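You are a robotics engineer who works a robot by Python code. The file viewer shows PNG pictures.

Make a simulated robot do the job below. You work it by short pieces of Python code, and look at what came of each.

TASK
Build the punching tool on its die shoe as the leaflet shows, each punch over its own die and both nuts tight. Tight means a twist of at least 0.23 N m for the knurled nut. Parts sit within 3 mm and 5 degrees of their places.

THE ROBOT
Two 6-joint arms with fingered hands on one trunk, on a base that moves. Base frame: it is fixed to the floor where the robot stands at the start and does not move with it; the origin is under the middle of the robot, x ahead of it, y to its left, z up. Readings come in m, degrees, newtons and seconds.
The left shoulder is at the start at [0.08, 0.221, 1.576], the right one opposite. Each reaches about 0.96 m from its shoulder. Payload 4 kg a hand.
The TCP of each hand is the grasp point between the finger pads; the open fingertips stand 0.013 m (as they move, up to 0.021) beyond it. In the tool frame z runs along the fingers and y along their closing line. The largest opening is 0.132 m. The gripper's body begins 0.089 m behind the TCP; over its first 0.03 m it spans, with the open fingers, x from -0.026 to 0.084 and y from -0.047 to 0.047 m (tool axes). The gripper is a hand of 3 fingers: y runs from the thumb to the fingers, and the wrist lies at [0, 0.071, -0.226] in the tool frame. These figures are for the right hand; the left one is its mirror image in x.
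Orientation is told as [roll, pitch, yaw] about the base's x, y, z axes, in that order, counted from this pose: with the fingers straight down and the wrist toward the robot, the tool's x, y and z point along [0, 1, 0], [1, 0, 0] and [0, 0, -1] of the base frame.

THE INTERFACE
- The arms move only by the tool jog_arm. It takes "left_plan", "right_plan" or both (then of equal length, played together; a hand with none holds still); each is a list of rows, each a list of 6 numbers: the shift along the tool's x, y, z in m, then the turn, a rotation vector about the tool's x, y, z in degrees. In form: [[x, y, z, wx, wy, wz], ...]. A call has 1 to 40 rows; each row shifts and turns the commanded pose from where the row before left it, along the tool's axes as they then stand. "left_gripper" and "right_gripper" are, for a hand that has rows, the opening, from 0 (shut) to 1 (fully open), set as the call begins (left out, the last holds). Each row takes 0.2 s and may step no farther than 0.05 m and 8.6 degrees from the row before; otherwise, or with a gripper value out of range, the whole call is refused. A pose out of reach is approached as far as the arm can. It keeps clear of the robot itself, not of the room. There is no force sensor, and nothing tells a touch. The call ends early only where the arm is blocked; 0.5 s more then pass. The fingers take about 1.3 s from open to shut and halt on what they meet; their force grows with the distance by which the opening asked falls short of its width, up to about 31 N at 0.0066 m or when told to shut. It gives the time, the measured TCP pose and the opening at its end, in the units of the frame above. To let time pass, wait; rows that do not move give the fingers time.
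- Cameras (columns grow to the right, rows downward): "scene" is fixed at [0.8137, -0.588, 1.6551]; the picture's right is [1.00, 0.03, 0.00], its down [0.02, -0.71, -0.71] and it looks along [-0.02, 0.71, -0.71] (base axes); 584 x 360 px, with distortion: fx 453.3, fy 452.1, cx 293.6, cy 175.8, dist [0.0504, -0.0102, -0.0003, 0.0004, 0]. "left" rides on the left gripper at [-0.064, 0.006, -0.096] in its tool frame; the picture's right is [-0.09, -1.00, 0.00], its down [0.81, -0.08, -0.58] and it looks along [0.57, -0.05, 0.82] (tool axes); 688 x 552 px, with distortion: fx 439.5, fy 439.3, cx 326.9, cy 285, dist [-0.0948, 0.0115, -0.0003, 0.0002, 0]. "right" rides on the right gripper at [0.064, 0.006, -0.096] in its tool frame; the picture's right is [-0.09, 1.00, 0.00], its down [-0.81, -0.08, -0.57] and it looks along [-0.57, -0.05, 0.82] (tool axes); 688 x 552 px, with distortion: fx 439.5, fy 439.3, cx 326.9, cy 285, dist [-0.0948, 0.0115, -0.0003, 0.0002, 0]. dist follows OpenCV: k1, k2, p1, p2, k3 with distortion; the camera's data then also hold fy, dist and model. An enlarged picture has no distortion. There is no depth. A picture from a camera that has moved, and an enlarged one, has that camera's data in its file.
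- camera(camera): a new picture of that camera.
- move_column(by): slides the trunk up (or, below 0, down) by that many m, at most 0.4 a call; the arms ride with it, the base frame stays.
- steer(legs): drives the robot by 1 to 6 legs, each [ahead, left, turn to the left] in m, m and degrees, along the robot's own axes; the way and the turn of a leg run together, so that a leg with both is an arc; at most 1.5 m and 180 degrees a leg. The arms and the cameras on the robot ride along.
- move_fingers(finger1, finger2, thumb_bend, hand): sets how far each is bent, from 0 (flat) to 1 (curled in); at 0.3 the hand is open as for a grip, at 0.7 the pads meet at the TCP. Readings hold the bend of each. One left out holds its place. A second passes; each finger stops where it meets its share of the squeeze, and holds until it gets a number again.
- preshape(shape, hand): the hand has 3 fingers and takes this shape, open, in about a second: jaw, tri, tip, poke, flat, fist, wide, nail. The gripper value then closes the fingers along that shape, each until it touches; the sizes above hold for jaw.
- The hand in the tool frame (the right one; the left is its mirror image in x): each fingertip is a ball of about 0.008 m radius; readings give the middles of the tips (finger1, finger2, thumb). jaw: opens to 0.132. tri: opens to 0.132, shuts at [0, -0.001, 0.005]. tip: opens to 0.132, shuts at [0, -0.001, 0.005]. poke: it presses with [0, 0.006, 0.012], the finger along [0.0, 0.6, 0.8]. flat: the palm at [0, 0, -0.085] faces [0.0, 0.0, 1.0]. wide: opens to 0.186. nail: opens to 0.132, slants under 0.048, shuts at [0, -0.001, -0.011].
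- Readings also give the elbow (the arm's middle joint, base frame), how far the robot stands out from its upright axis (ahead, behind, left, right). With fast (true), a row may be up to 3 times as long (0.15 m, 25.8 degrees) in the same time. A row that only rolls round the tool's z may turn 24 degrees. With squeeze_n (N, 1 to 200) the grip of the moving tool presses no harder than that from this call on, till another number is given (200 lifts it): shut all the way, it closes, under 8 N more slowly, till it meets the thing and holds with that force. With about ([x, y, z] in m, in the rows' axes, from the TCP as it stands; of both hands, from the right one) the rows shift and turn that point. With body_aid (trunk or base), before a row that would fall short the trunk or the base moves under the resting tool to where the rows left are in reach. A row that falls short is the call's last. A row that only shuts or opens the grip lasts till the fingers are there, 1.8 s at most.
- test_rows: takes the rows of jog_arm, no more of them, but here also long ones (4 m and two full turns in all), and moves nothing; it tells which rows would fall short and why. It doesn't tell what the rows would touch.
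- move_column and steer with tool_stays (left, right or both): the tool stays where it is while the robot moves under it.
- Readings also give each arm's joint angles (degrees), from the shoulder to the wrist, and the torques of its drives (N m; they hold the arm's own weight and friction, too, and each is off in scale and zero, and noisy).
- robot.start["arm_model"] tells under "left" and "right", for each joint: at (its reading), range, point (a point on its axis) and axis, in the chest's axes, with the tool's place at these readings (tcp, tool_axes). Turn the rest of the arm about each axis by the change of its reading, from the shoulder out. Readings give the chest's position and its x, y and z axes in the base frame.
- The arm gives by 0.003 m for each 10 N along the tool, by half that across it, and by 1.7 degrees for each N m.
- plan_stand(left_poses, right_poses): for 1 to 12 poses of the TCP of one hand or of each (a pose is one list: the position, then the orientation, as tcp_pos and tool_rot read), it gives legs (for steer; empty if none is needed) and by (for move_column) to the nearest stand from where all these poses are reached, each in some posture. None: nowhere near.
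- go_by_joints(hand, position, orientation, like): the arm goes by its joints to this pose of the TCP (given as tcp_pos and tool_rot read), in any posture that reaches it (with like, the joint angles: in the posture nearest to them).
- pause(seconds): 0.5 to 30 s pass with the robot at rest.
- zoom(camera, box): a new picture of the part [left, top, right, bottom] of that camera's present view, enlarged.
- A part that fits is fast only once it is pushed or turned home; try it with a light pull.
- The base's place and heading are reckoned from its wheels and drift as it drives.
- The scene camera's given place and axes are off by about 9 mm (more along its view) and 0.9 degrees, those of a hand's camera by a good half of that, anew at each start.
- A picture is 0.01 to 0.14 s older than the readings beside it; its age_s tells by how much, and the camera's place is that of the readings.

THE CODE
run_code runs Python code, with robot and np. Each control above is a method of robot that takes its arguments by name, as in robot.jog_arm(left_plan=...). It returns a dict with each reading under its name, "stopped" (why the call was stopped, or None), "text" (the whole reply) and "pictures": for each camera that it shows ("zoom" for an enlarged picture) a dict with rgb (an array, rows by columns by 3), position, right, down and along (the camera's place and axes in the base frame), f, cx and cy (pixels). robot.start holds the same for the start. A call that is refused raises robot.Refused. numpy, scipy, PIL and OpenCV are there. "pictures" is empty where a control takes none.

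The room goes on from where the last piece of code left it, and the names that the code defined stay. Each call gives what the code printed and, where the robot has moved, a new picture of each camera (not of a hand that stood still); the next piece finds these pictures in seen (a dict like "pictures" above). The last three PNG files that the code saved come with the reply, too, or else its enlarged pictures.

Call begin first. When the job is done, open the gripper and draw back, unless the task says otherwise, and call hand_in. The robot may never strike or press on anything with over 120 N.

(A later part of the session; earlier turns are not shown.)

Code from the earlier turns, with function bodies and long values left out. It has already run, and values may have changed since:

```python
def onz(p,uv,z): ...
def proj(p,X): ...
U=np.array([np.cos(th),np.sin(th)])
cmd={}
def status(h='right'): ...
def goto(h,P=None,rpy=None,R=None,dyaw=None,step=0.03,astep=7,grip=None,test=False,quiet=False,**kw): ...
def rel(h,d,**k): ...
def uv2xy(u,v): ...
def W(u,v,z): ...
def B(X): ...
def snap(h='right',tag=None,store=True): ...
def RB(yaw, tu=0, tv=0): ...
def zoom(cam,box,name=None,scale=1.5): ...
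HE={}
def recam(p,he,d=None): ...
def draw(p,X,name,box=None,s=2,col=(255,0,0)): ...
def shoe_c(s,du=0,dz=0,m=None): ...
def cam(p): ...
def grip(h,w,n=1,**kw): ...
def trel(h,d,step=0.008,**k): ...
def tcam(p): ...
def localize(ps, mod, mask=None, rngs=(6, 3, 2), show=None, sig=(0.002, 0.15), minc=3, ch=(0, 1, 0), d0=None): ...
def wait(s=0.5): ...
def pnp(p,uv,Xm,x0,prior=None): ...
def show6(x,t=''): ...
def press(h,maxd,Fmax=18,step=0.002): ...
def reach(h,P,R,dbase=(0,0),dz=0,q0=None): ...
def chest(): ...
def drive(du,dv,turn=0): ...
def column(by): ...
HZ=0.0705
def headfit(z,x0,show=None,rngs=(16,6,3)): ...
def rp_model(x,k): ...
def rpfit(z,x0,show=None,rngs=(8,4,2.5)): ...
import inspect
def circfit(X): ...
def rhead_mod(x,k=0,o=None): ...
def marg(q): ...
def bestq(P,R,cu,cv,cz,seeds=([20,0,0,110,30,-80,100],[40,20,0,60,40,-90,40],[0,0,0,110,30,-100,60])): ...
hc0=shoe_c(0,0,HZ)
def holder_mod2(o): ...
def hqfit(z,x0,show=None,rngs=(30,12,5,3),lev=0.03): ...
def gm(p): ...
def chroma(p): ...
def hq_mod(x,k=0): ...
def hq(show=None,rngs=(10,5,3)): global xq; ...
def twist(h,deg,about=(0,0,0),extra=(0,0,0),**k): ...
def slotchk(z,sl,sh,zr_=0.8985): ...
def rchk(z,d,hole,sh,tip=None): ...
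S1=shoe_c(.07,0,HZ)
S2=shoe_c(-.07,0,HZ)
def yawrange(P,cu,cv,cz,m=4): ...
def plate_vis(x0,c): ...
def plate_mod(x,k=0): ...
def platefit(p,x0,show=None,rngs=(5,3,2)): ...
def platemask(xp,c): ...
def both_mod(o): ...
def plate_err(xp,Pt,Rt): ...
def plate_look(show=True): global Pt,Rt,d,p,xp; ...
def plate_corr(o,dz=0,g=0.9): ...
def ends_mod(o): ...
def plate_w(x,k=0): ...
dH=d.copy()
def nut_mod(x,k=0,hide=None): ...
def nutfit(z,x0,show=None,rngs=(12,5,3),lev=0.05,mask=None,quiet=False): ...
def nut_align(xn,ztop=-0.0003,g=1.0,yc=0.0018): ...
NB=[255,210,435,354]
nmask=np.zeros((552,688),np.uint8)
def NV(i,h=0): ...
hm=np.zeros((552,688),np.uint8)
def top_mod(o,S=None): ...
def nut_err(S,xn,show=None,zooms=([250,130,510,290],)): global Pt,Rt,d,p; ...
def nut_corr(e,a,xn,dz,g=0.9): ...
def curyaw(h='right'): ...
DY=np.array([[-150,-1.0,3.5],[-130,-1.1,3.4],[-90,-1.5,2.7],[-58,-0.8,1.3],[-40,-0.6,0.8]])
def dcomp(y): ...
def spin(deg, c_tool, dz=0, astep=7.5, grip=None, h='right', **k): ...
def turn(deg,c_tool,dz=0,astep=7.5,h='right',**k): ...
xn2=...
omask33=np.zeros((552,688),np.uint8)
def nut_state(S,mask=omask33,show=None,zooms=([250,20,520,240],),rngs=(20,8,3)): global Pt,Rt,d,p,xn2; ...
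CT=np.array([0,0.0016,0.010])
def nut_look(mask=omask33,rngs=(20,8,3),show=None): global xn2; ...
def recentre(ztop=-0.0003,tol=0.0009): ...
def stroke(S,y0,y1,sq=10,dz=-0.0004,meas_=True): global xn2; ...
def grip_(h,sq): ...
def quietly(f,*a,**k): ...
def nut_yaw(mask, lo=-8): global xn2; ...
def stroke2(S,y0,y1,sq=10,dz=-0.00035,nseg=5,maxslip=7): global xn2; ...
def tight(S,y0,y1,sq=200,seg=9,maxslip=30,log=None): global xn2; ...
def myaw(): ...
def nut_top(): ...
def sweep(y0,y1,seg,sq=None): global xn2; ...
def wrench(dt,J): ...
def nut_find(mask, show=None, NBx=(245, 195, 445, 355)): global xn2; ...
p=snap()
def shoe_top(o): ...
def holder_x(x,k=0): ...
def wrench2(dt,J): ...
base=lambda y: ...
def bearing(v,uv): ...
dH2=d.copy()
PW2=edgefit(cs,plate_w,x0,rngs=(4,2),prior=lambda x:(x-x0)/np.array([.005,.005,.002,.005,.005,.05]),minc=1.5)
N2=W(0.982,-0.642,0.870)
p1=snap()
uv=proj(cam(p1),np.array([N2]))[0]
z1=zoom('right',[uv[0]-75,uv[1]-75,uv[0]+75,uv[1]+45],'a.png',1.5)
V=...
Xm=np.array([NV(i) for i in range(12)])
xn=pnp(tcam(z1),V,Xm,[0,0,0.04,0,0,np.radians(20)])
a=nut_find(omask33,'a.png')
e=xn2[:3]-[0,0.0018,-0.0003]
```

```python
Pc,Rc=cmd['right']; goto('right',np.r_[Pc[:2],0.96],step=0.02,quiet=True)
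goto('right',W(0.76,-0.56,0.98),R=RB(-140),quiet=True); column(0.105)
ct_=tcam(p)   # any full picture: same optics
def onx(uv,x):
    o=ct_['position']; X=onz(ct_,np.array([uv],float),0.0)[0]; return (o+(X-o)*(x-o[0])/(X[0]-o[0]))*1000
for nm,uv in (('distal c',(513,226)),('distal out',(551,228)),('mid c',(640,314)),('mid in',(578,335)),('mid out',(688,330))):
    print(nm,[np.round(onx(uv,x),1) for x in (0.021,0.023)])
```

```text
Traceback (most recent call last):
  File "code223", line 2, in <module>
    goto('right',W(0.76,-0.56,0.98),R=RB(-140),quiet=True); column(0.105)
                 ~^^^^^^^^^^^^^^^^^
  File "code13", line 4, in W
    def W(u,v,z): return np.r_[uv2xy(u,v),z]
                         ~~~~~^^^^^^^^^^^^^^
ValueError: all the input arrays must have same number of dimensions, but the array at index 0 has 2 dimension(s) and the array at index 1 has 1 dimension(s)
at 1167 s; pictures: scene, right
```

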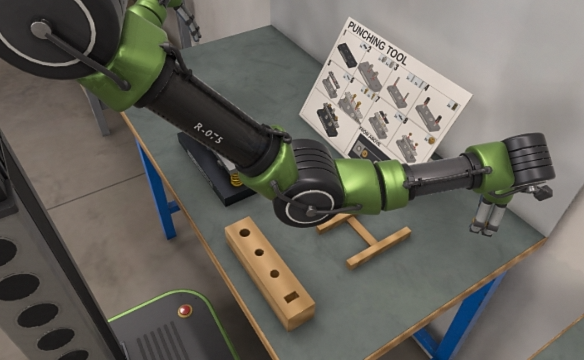

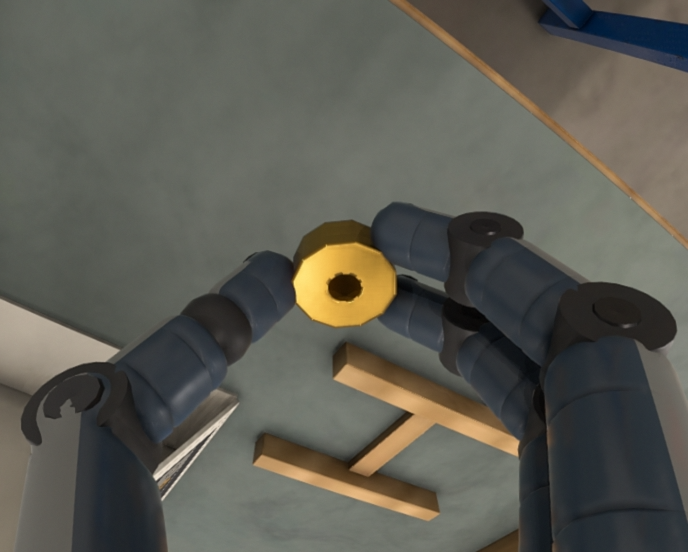

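```python
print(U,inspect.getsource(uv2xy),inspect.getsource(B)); V=np.array([-U[1],U[0]]); print(V,B(W(0.76,-0.56,0.98)),shoe_c(.07,0,HZ)-S1)
goto('right',W(0.76,-0.56,0.98),R=RB(-140),quiet=True); column(0.105)
ct_=tcam(p)
def onx(uv,x):
    o=ct_['position']; X=onz(ct_,np.array([uv],float),0.0)[0]; return (o+(X-o)*(x-o[0])/(X[0]-o[0]))*1000
for nm,uv in (('distal c',(513,226)),('distal out',(551,228)),('mid c',(640,314)),('mid in',(578,335)),('mid out',(688,330))):
    print(nm,[np.round(onx(uv,x),1) for x in (0.021,0.023)])
```

```text
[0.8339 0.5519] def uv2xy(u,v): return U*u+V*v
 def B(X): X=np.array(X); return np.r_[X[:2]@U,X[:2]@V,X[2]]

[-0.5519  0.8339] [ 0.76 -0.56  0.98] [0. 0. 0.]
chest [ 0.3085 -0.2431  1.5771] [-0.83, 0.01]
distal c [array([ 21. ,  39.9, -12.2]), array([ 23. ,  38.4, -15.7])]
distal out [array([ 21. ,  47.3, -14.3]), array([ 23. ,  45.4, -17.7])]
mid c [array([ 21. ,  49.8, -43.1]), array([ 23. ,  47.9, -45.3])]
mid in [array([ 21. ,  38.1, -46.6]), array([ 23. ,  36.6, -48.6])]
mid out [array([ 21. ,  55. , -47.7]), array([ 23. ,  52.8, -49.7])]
at 1172 s; pictures: scene, right, left
```

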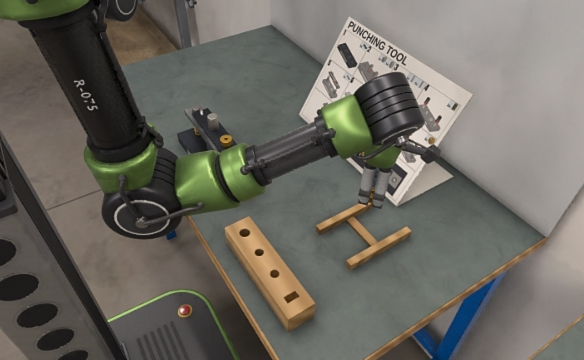

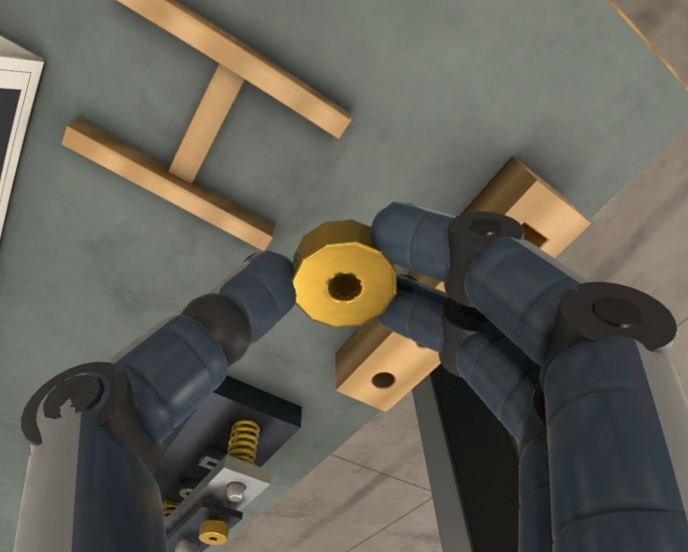

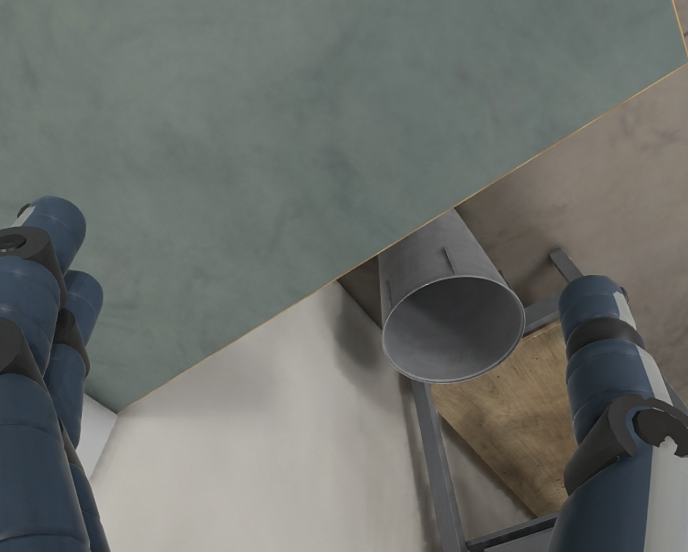

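```python
drive(-0.068,0); drive(0,0.277); c0=B(chest()[0])
goto('right',np.r_[(S1-dH[:3])[:2],1.06],R=RB(-100),quiet=True)
goto('right',np.r_[(S1-dH[:3])[:2],1.035],R=RB(-100),quiet=True); wait(0.6); status()
nut_find(nmask); show6(xn2)
p=snap(); Pt,Rt,d=localize([p],top_mod,hm,rngs=(20,10,5,2),sig=(0.006,1.0),d0=dH2,show=['a.png'],minc=2)
```

```text
chest [ 0.2406 -0.2405  1.5775] head -1.0609741040707803
chest [0.2445 0.0356 1.5773] head -1.1308387978572014
t=1182.0 right P=[0.5633 0.3116 1.0346] rpy=[  0.   -0.1 -66.7] err_mm=[ 0.3 -1.3 -0.4] errdeg=[-0.1 -0.  -0.1] w=0.0201 q=[-13  -9   0 115  36 -89 117]
 [ 0.45  1.99 -0.93] [0.77 0.24 0.28] []
  loc n=147 med=0.48 inl=0.99 d_mm=[-1.29  4.33 -0.57] deg=[-0.24 -0.01  1.57] sd=[0.12 0.1  0.18]
at 1182 s; pictures: scene, right, left, a.png
```

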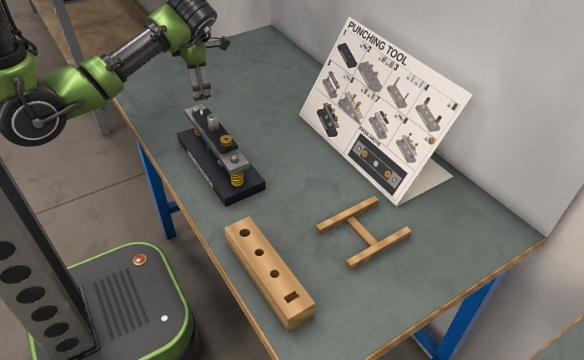

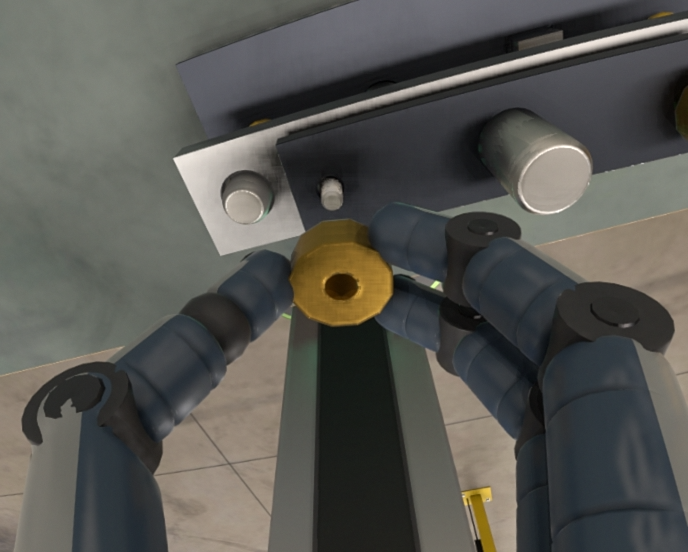

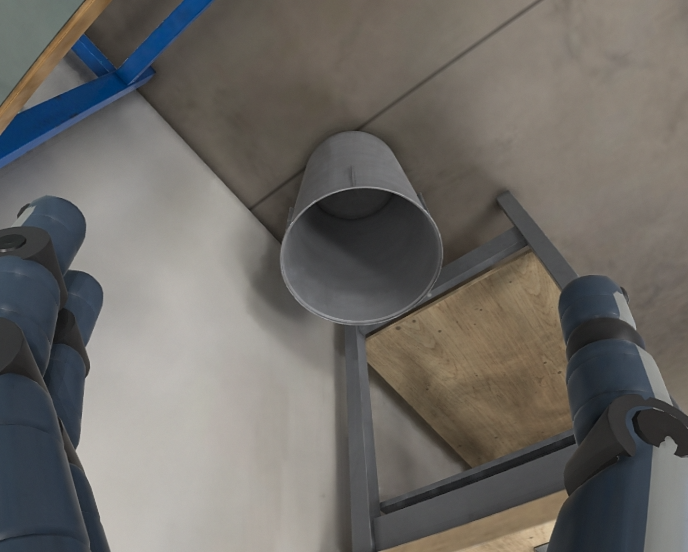

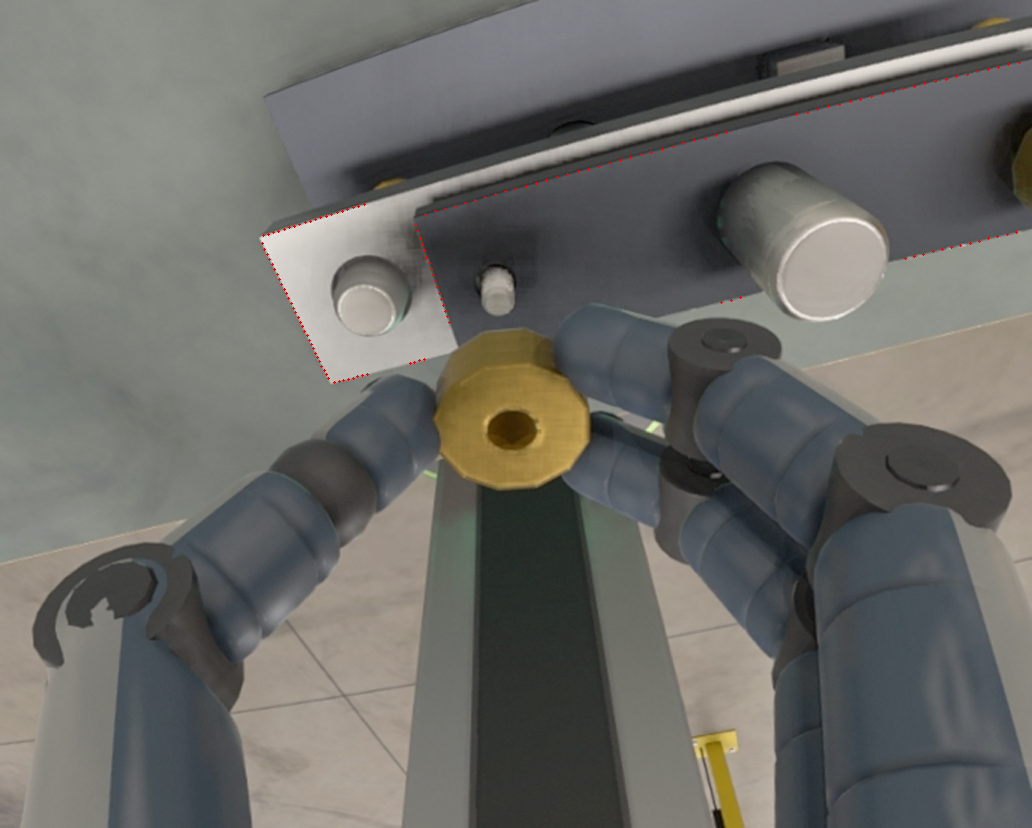

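```python
import inspect
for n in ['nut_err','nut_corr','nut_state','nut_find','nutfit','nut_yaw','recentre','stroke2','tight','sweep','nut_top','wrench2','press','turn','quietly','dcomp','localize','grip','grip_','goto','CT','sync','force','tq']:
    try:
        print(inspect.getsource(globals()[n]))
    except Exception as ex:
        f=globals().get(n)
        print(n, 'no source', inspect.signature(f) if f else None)
status()
```

```text
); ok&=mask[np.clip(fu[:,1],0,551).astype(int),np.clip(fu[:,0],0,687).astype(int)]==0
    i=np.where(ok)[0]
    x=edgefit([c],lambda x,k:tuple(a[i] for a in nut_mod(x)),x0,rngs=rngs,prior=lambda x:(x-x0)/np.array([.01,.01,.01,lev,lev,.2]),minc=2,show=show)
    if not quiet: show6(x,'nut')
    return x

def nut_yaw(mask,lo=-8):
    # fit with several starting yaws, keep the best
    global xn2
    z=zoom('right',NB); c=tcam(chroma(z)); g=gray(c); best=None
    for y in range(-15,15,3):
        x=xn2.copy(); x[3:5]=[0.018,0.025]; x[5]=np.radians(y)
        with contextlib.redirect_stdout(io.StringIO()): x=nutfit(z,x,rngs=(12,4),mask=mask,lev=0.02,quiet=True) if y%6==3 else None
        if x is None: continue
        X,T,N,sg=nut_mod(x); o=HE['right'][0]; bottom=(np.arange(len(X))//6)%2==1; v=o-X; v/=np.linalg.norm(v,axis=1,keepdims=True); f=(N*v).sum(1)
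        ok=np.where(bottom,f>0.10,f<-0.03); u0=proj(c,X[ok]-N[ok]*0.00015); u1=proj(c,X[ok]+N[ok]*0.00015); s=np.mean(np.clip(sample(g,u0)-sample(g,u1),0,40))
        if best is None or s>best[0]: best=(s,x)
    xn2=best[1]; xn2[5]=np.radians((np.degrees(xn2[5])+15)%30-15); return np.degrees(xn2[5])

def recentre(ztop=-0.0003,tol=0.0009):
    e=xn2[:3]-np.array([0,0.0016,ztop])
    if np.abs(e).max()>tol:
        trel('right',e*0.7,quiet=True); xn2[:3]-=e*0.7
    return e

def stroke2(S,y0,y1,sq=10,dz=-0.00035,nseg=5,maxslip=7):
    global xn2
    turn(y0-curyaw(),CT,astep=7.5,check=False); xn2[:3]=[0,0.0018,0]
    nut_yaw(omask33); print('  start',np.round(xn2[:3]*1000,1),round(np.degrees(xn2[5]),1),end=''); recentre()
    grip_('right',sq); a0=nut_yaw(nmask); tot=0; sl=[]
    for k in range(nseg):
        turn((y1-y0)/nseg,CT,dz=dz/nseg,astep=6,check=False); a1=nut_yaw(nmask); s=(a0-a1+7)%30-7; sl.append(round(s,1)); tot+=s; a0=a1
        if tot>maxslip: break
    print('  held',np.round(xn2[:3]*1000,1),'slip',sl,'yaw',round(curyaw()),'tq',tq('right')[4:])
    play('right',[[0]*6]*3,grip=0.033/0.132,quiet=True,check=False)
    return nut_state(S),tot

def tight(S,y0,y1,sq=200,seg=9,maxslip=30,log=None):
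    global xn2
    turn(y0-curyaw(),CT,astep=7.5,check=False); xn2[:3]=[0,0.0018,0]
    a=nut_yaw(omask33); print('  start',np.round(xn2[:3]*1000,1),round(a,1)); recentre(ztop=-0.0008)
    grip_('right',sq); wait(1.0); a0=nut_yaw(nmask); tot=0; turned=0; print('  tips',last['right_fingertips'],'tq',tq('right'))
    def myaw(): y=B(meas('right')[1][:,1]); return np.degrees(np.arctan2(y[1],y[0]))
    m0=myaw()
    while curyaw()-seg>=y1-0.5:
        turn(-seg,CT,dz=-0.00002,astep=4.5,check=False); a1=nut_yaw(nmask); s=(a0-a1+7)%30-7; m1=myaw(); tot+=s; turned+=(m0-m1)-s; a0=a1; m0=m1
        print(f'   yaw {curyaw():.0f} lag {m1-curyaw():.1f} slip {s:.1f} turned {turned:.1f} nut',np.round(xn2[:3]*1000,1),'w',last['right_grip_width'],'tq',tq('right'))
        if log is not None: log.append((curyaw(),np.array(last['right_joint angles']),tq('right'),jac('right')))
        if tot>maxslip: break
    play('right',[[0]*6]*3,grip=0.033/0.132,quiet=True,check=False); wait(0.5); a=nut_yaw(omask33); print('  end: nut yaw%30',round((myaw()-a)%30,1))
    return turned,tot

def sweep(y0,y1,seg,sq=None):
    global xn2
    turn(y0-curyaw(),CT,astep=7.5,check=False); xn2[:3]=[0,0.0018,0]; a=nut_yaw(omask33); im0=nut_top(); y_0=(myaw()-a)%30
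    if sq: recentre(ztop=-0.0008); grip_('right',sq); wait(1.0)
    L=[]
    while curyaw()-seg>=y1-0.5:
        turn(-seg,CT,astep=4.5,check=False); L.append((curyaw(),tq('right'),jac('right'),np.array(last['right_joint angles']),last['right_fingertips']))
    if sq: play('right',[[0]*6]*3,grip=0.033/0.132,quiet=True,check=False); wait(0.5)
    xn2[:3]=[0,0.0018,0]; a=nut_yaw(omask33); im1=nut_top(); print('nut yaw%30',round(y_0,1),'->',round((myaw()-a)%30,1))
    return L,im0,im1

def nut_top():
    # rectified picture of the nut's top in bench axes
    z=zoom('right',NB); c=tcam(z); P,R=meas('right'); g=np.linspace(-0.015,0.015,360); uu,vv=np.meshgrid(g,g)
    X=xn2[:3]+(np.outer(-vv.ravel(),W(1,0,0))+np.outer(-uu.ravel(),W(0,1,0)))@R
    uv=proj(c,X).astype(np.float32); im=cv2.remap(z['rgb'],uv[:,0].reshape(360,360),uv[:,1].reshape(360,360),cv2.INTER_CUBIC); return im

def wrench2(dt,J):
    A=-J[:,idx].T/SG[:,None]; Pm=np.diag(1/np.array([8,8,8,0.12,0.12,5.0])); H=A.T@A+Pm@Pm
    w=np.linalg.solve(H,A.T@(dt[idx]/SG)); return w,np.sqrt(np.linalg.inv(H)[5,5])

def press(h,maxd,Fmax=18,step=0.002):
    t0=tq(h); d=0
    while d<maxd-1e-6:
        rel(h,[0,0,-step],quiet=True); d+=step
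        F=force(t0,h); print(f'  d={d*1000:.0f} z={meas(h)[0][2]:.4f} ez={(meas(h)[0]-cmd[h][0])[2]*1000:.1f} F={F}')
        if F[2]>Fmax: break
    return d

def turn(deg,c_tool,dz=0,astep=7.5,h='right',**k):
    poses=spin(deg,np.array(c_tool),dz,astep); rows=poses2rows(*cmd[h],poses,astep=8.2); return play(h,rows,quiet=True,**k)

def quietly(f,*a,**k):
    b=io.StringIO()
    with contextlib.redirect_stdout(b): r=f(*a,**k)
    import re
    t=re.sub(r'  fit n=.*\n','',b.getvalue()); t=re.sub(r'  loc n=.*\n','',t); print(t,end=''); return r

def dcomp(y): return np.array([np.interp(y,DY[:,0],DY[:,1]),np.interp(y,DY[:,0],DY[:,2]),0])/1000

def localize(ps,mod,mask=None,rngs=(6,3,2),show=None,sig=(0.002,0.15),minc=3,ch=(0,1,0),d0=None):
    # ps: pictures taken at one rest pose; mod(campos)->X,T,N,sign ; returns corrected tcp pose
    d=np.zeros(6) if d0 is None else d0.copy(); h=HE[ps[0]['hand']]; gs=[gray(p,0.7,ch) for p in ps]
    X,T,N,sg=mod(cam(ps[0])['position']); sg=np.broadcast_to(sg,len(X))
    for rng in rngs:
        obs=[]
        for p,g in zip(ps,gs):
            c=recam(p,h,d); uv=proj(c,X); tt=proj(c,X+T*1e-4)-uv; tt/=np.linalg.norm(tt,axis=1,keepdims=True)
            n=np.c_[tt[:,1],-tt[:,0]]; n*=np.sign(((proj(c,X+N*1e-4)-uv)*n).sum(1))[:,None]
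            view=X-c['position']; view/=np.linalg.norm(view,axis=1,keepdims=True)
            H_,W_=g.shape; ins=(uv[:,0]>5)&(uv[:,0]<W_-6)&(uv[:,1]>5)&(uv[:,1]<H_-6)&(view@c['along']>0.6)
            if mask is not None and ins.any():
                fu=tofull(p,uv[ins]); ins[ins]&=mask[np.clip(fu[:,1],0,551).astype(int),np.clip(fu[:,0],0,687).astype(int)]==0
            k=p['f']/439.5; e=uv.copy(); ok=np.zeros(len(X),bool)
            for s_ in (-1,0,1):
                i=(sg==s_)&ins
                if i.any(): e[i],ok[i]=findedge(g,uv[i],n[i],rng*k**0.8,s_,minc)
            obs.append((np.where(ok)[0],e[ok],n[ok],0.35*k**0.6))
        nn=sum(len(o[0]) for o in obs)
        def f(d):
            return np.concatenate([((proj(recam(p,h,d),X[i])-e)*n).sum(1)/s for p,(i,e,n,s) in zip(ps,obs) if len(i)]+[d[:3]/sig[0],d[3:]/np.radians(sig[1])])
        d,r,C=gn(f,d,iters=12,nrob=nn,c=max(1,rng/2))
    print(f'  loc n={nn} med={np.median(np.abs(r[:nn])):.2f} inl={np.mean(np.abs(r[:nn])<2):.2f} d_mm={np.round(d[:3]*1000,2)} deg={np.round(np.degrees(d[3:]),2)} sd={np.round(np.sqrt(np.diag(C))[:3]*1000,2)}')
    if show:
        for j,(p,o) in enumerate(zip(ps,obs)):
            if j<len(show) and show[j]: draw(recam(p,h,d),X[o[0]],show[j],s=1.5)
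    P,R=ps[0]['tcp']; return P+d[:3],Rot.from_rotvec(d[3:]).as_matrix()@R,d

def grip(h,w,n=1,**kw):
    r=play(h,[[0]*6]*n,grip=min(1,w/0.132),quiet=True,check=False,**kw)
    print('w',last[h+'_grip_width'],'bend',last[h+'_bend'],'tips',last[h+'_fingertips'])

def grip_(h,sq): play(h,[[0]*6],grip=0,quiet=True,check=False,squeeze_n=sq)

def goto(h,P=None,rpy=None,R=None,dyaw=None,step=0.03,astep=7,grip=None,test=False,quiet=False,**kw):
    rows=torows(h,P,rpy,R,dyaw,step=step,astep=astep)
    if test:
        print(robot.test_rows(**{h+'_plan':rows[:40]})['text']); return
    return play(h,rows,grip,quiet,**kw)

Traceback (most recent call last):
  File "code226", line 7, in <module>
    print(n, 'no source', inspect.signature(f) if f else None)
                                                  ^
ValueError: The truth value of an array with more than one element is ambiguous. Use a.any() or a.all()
at 1182 s; pictures: none, as the robot has not moved
```

```python
print(CT, DY, NB, S1,S2,hc0)
status()
```

```text
[0.     0.0016 0.01  ] [[-150.    -1.     3.5]
 [-130.    -1.1    3.4]
 [ -90.    -1.5    2.7]
 [ -58.    -0.8    1.3]
 [ -40.    -0.6    0.8]] [255, 210, 435, 354] [0.5615 0.3156 0.9501] [0.6422 0.2012 0.9501] [0.6019 0.2584 0.9501]
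t=1182.0 right P=[0.5633 0.3116 1.0346] rpy=[  0.   -0.1 -66.7] err_mm=[ 0.3 -1.3 -0.4] errdeg=[-0.1 -0.  -0.1] w=0.0201 q=[-13  -9   0 115  36 -89 117]
at 1182 s; pictures: none, as the robot has not moved
```

```python
p=snap(); print(curyaw(), xn2, d)
from PIL import Image
Image.fromarray(p['rgb']).save('a.png')
z=zoom('scene',[150,40,310,205],'b.png')
```

```text
-100.0 [ 0.0004  0.002  -0.0009  0.0135  0.0041  0.0049] [-0.0013  0.0043 -0.0006 -0.0041 -0.0001  0.0273]
at 1182 s; pictures: a.png, b.png
```

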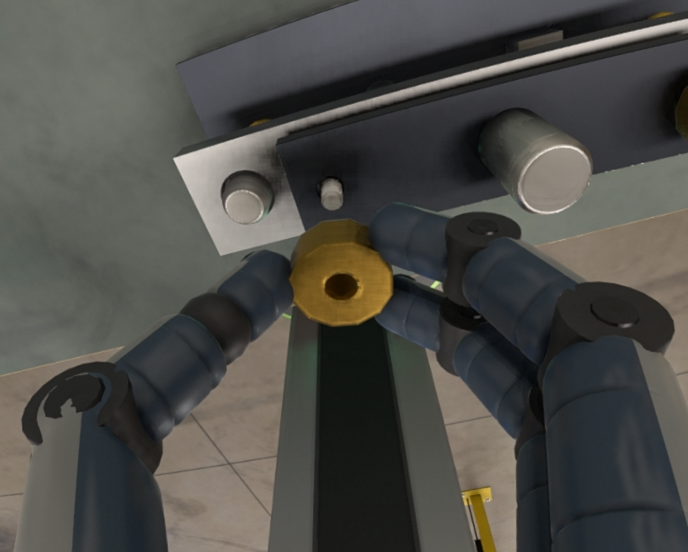

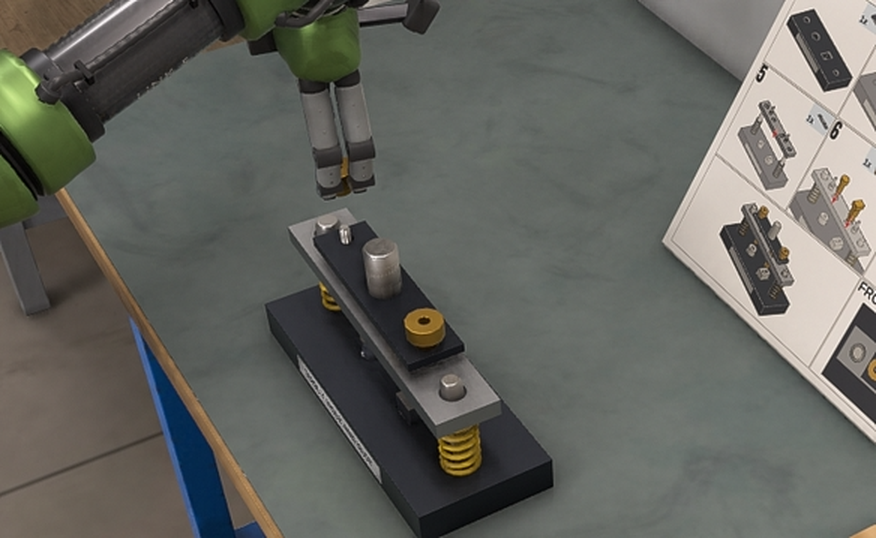

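```python
quietly(nut_find,nmask,'c.png'); print(np.round(xn2[:3]*1000,2),np.round(np.degrees(xn2[3:]),1))
e,a=nut_err(S1,xn2,show=('a.png','b.png'),zooms=([160,100,400,270],[440,60,640,230]))
```

```text
[ 0.44  1.99 -0.91] [0.8 0.2 0.3]
  loc n=268 med=0.54 inl=0.98 d_mm=[-1.17  4.18 -0.55] deg=[-0.06 -0.01  1.5 ] sd=[0.06 0.06 0.11]
 nut bottom - stud top mm [ 0.86 -1.97 34.84] tilt [0.3  0.61]
at 1182 s; pictures: c.png, a.png, b.png
```

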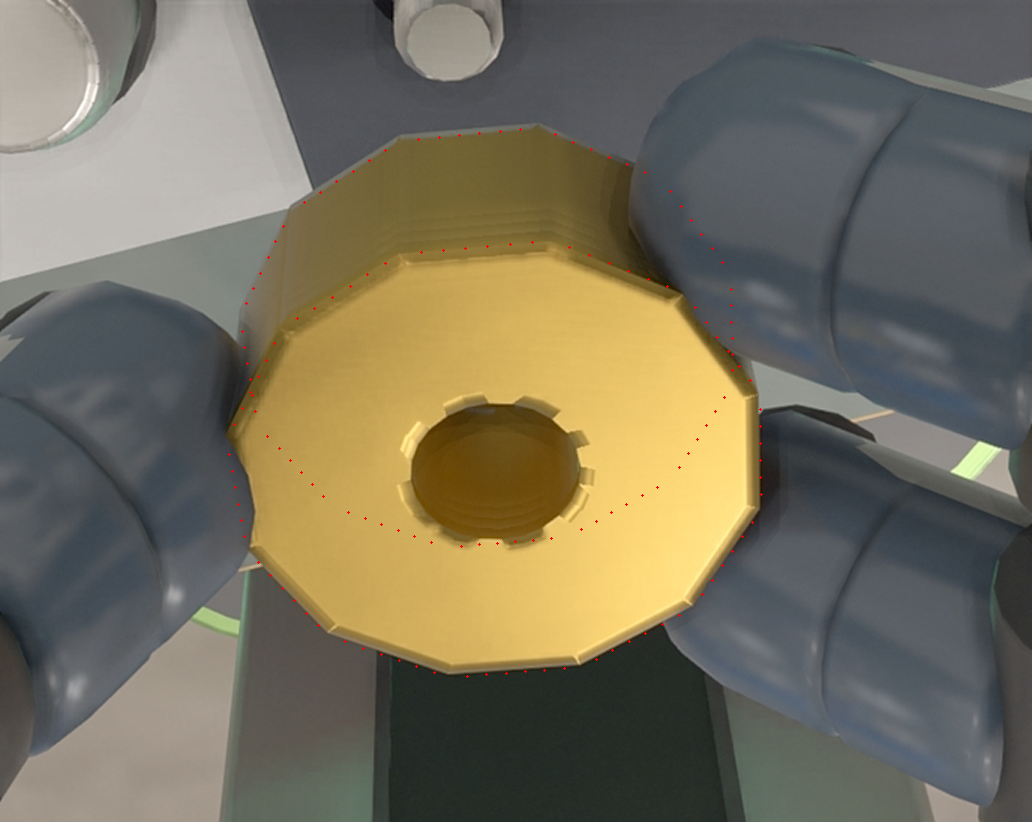

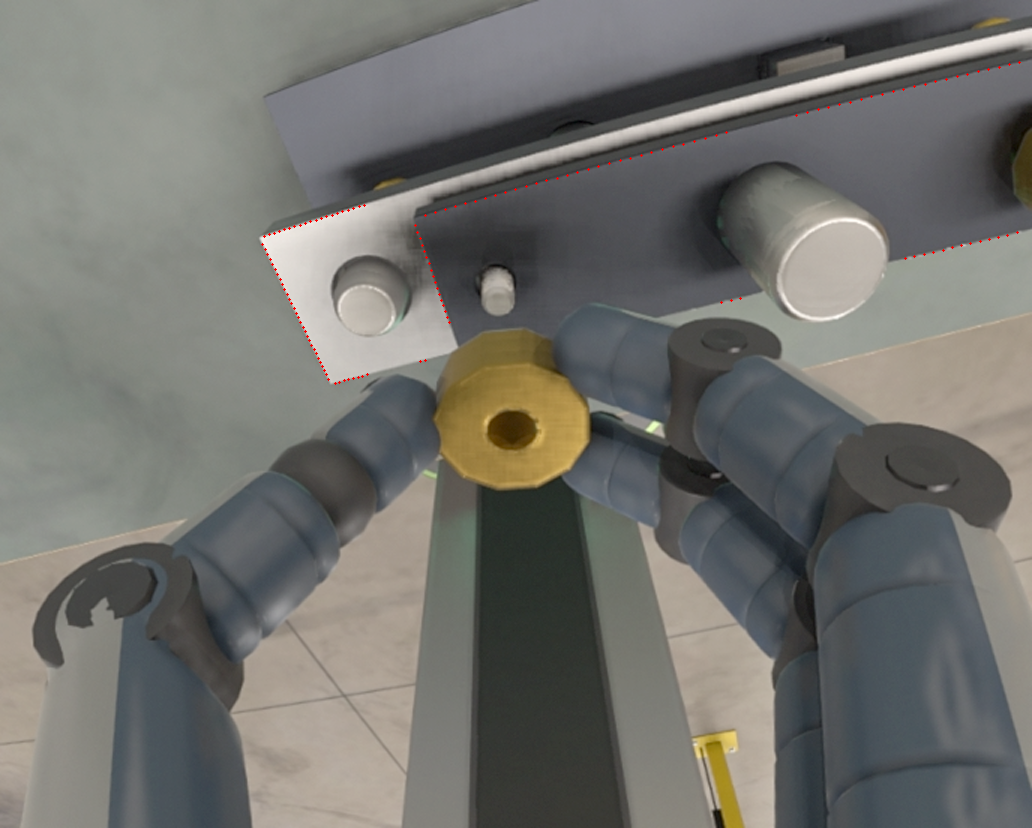

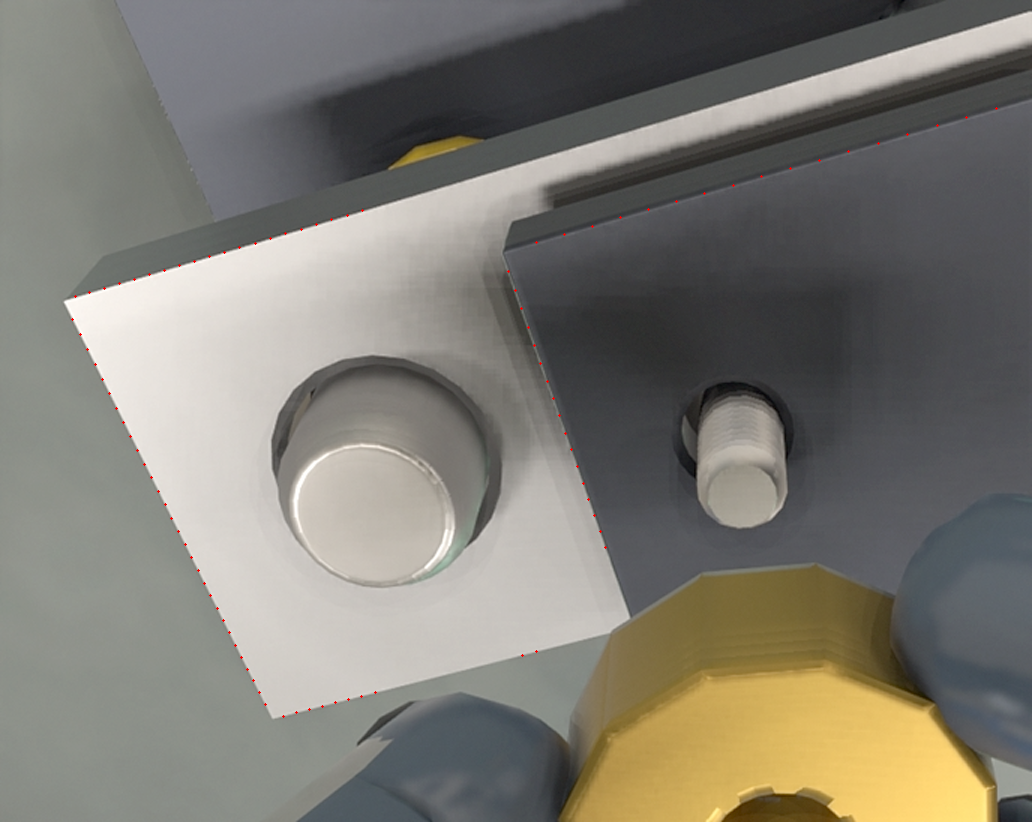

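```python
nut_corr(e,a,xn2,-0.008)
turn(-60-curyaw(),CT,astep=6,check=False); wait(0.5); status()
d[:3]+=dcomp(-60)-dcomp(-100)
e,a=nut_err(S1,xn2,show=('a.png',None),zooms=([200,120,440,290],))
z=zoom('right',[270,150,400,260]); c=recam(z,HE['right'],d)
th=np.linspace(0,2*np.pi,40); 
X=np.vstack([S1+[0,0,0.030]+0.003*np.c_[np.cos(th),np.sin(th),0*th], S1+[0,0,0.0175]+0.0055*np.c_[np.cos(th),np.sin(th),0*th]])
draw(c,X,'b.png',s=1.5)
```

```text
t=1186.4 right P=[0.5602 0.3149 1.0264] rpy=[ -0.2  -0.7 -26.6] err_mm=[ 0.2  0.  -0.6] errdeg=[-0. -0. -0.] w=0.0195 q=[ -14   -2    0  107   41 -113   87]
  loc n=191 med=0.43 inl=0.98 d_mm=[-0.62  3.   -0.46] deg=[-0.11  0.24  1.43] sd=[0.06 0.07 0.1 ]
 nut bottom - stud top mm [ 0.96  1.61 26.74] tilt [-0.3   0.13]
at 1186 s; pictures: scene, right, a.png, b.png
```

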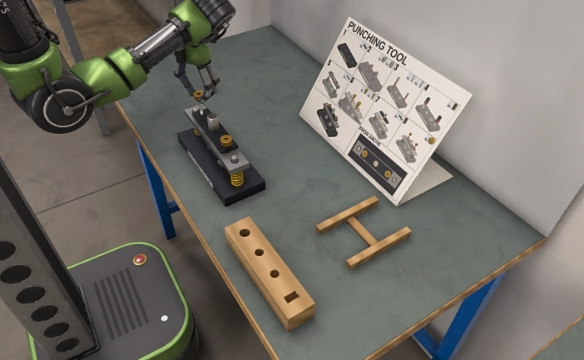

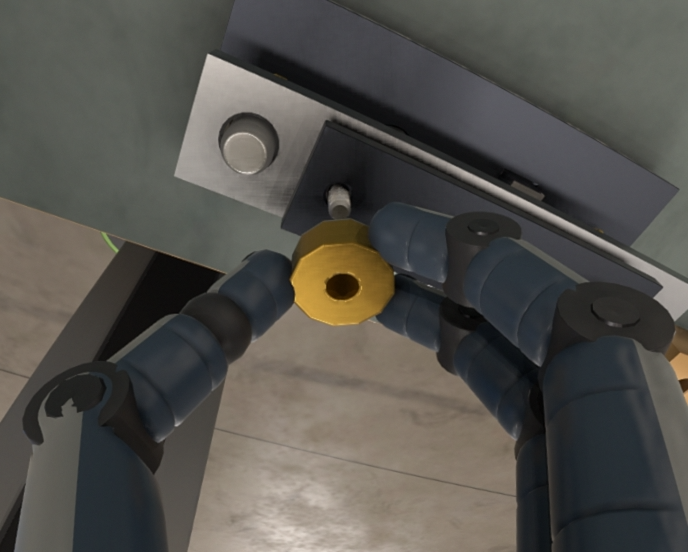

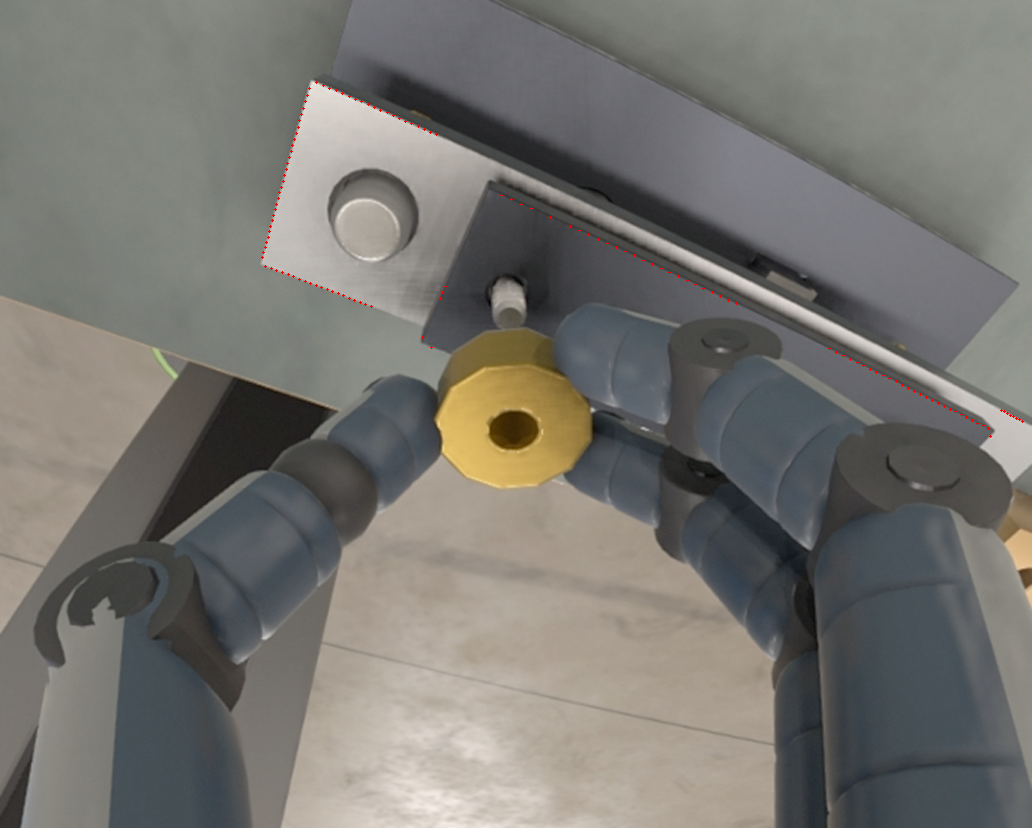

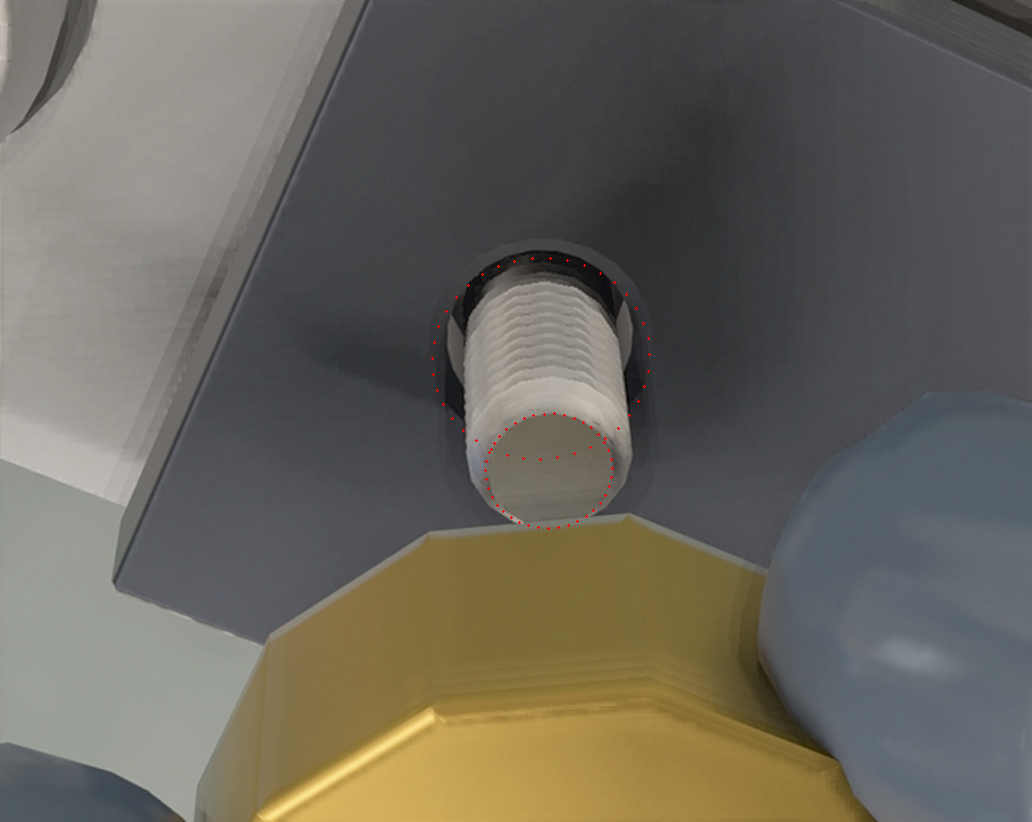

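```python
ZB=([150,60,410,270],)
nut_corr(e,a,xn2,-0.012); e,a=nut_err(S1,xn2,zooms=ZB)
nut_corr(e,a,xn2,-(e[2]-0.006)); e,a=nut_err(S1,xn2,zooms=ZB)
quietly(nut_find,nmask); print(np.round(xn2[:3]*1000,2),np.round(np.degrees(xn2[3:]),1))
e,a=nut_err(S1,xn2,zooms=ZB,show=('a.png','b.png')); status()
```

```text
loc n=232 med=0.53 inl=0.98 d_mm=[-0.31  3.26  0.58] deg=[0.08 0.08 1.41] sd=[0.06 0.09 0.16]
 nut bottom - stud top mm [-0.35 -0.5  14.9 ] tilt [0.18 0.01]
  loc n=205 med=0.42 inl=1.00 d_mm=[-0.82  1.96  0.3 ] deg=[ 0.07 -0.    1.39] sd=[0.05 0.08 0.14]
 nut bottom - stud top mm [0.4  0.44 6.02] tilt [ 0.24 -0.05]
[ 0.25  2.34 -0.59] [1.1 1.7 1.8]
  loc n=205 med=0.43 inl=1.00 d_mm=[-0.82  1.96  0.3 ] deg=[ 0.07 -0.01  1.39] sd=[0.05 0.08 0.14]
 nut bottom - stud top mm [0.84 0.38 5.71] tilt [1.41 0.95]
t=1189.3 right P=[0.5604 0.3146 1.0049] rpy=[ -0.1  -1.  -26.6] err_mm=[ 0.4  0.9 -1.2] errdeg=[-0.  -0.2 -0. ] w=0.0200 q=[ -14   -2    0  104   40 -110   84]
at 1189 s; pictures: scene, right, a.png, b.png
```

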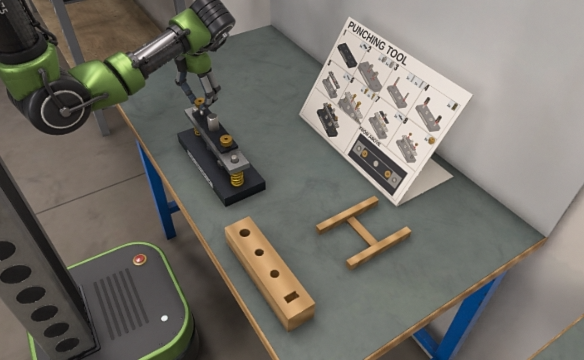

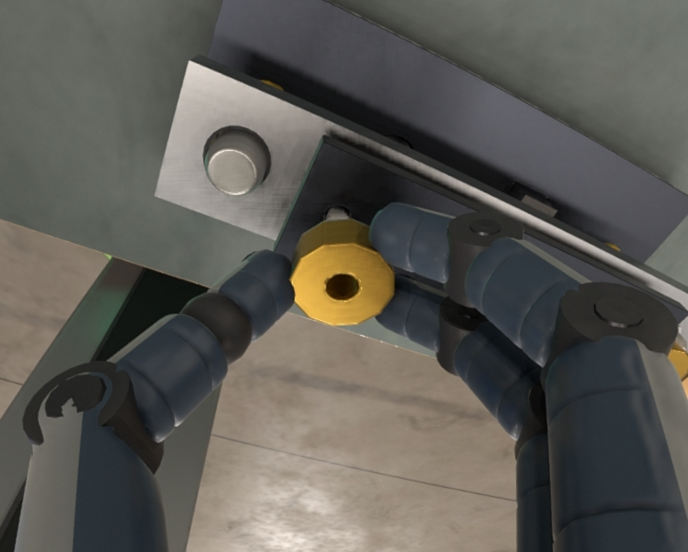

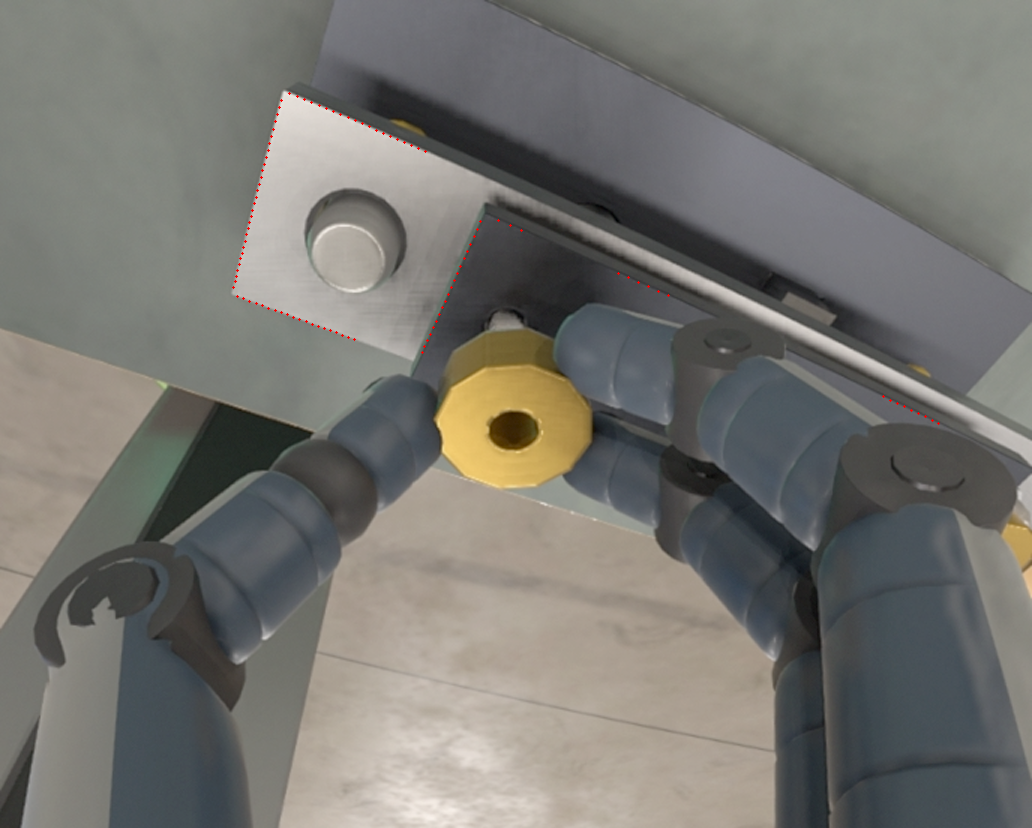

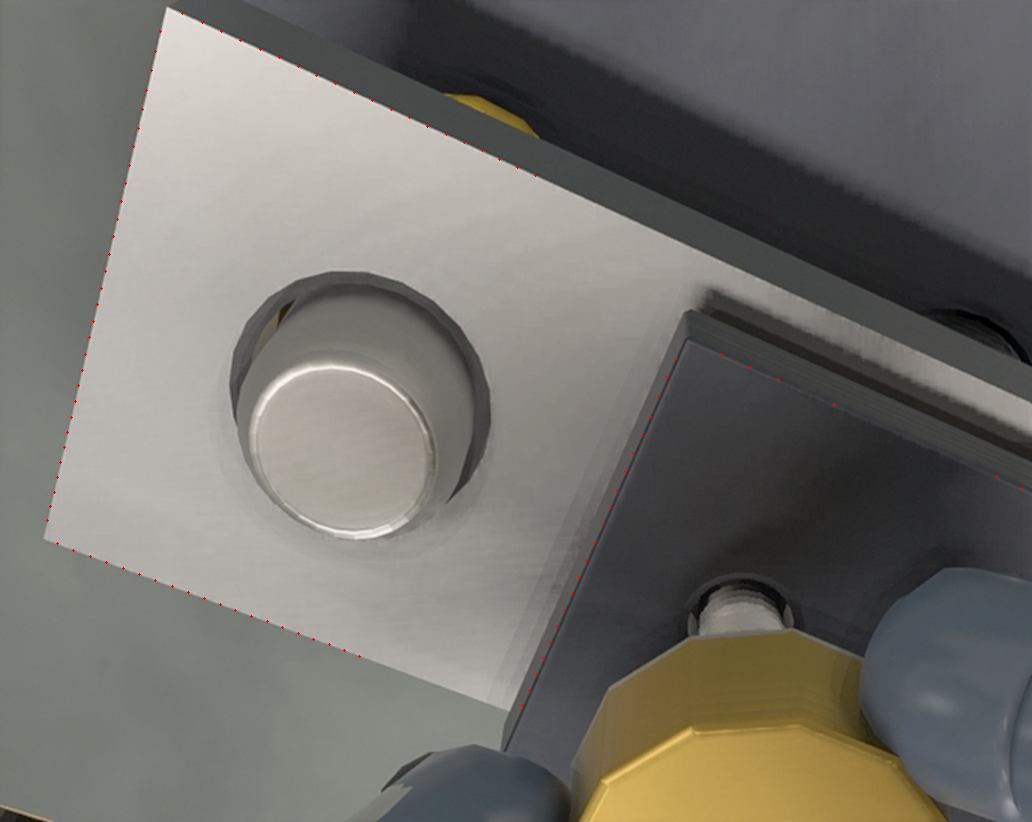

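```python
nut_corr(e*np.array([0.8,0.8,1]),np.array([0,0,-1.])*0.5+a*0.5,xn2,-0.003)
e,a=nut_err(S1,xn2,zooms=ZB)
press('right',0.006,Fmax=4,step=0.001)
quietly(nut_find,nmask); print(np.round(xn2[:3]*1000,2),np.round(np.degrees(xn2[3:]),1))
e,a=nut_err(S1,xn2,zooms=ZB)
```

```text
loc n=195 med=0.81 inl=0.90 d_mm=[-0.48  2.36 -0.73] deg=[1.87 0.23 1.14] sd=[0.05 0.08 0.16]
 nut bottom - stud top mm [-0.14 -0.36  3.15] tilt [1.37 2.21]
  d=1 z=1.0008 ez=-1.3 F=[-0.3 -0.3  1.5]
  d=2 z=1.0006 ez=-0.5 F=[-0.1 -0.1  0.3]
  d=3 z=1.0006 ez=0.5 F=[-0.1 -0.3  2.2]
  d=4 z=0.9980 ez=-1.1 F=[ 0.  -0.7  2. ]
  d=5 z=0.9987 ez=0.6 F=[-0.1 -0.3  1.4]
  d=6 z=0.9956 ez=-1.5 F=[-0.1 -0.3  0.2]
[ 0.1   2.84 -0.52] [1.4 1.4 1.6]
  loc n=185 med=0.50 inl=0.96 d_mm=[-1.57  3.2   1.15] deg=[0.17 0.01 1.43] sd=[0.04 0.07 0.14]
 nut bottom - stud top mm [-0.4  -0.1  -2.81] tilt [0.19 0.74]
at 1193 s; pictures: scene, right, 2391_zoom.png, 2404_zoom.png, 2406_zoom.png
```

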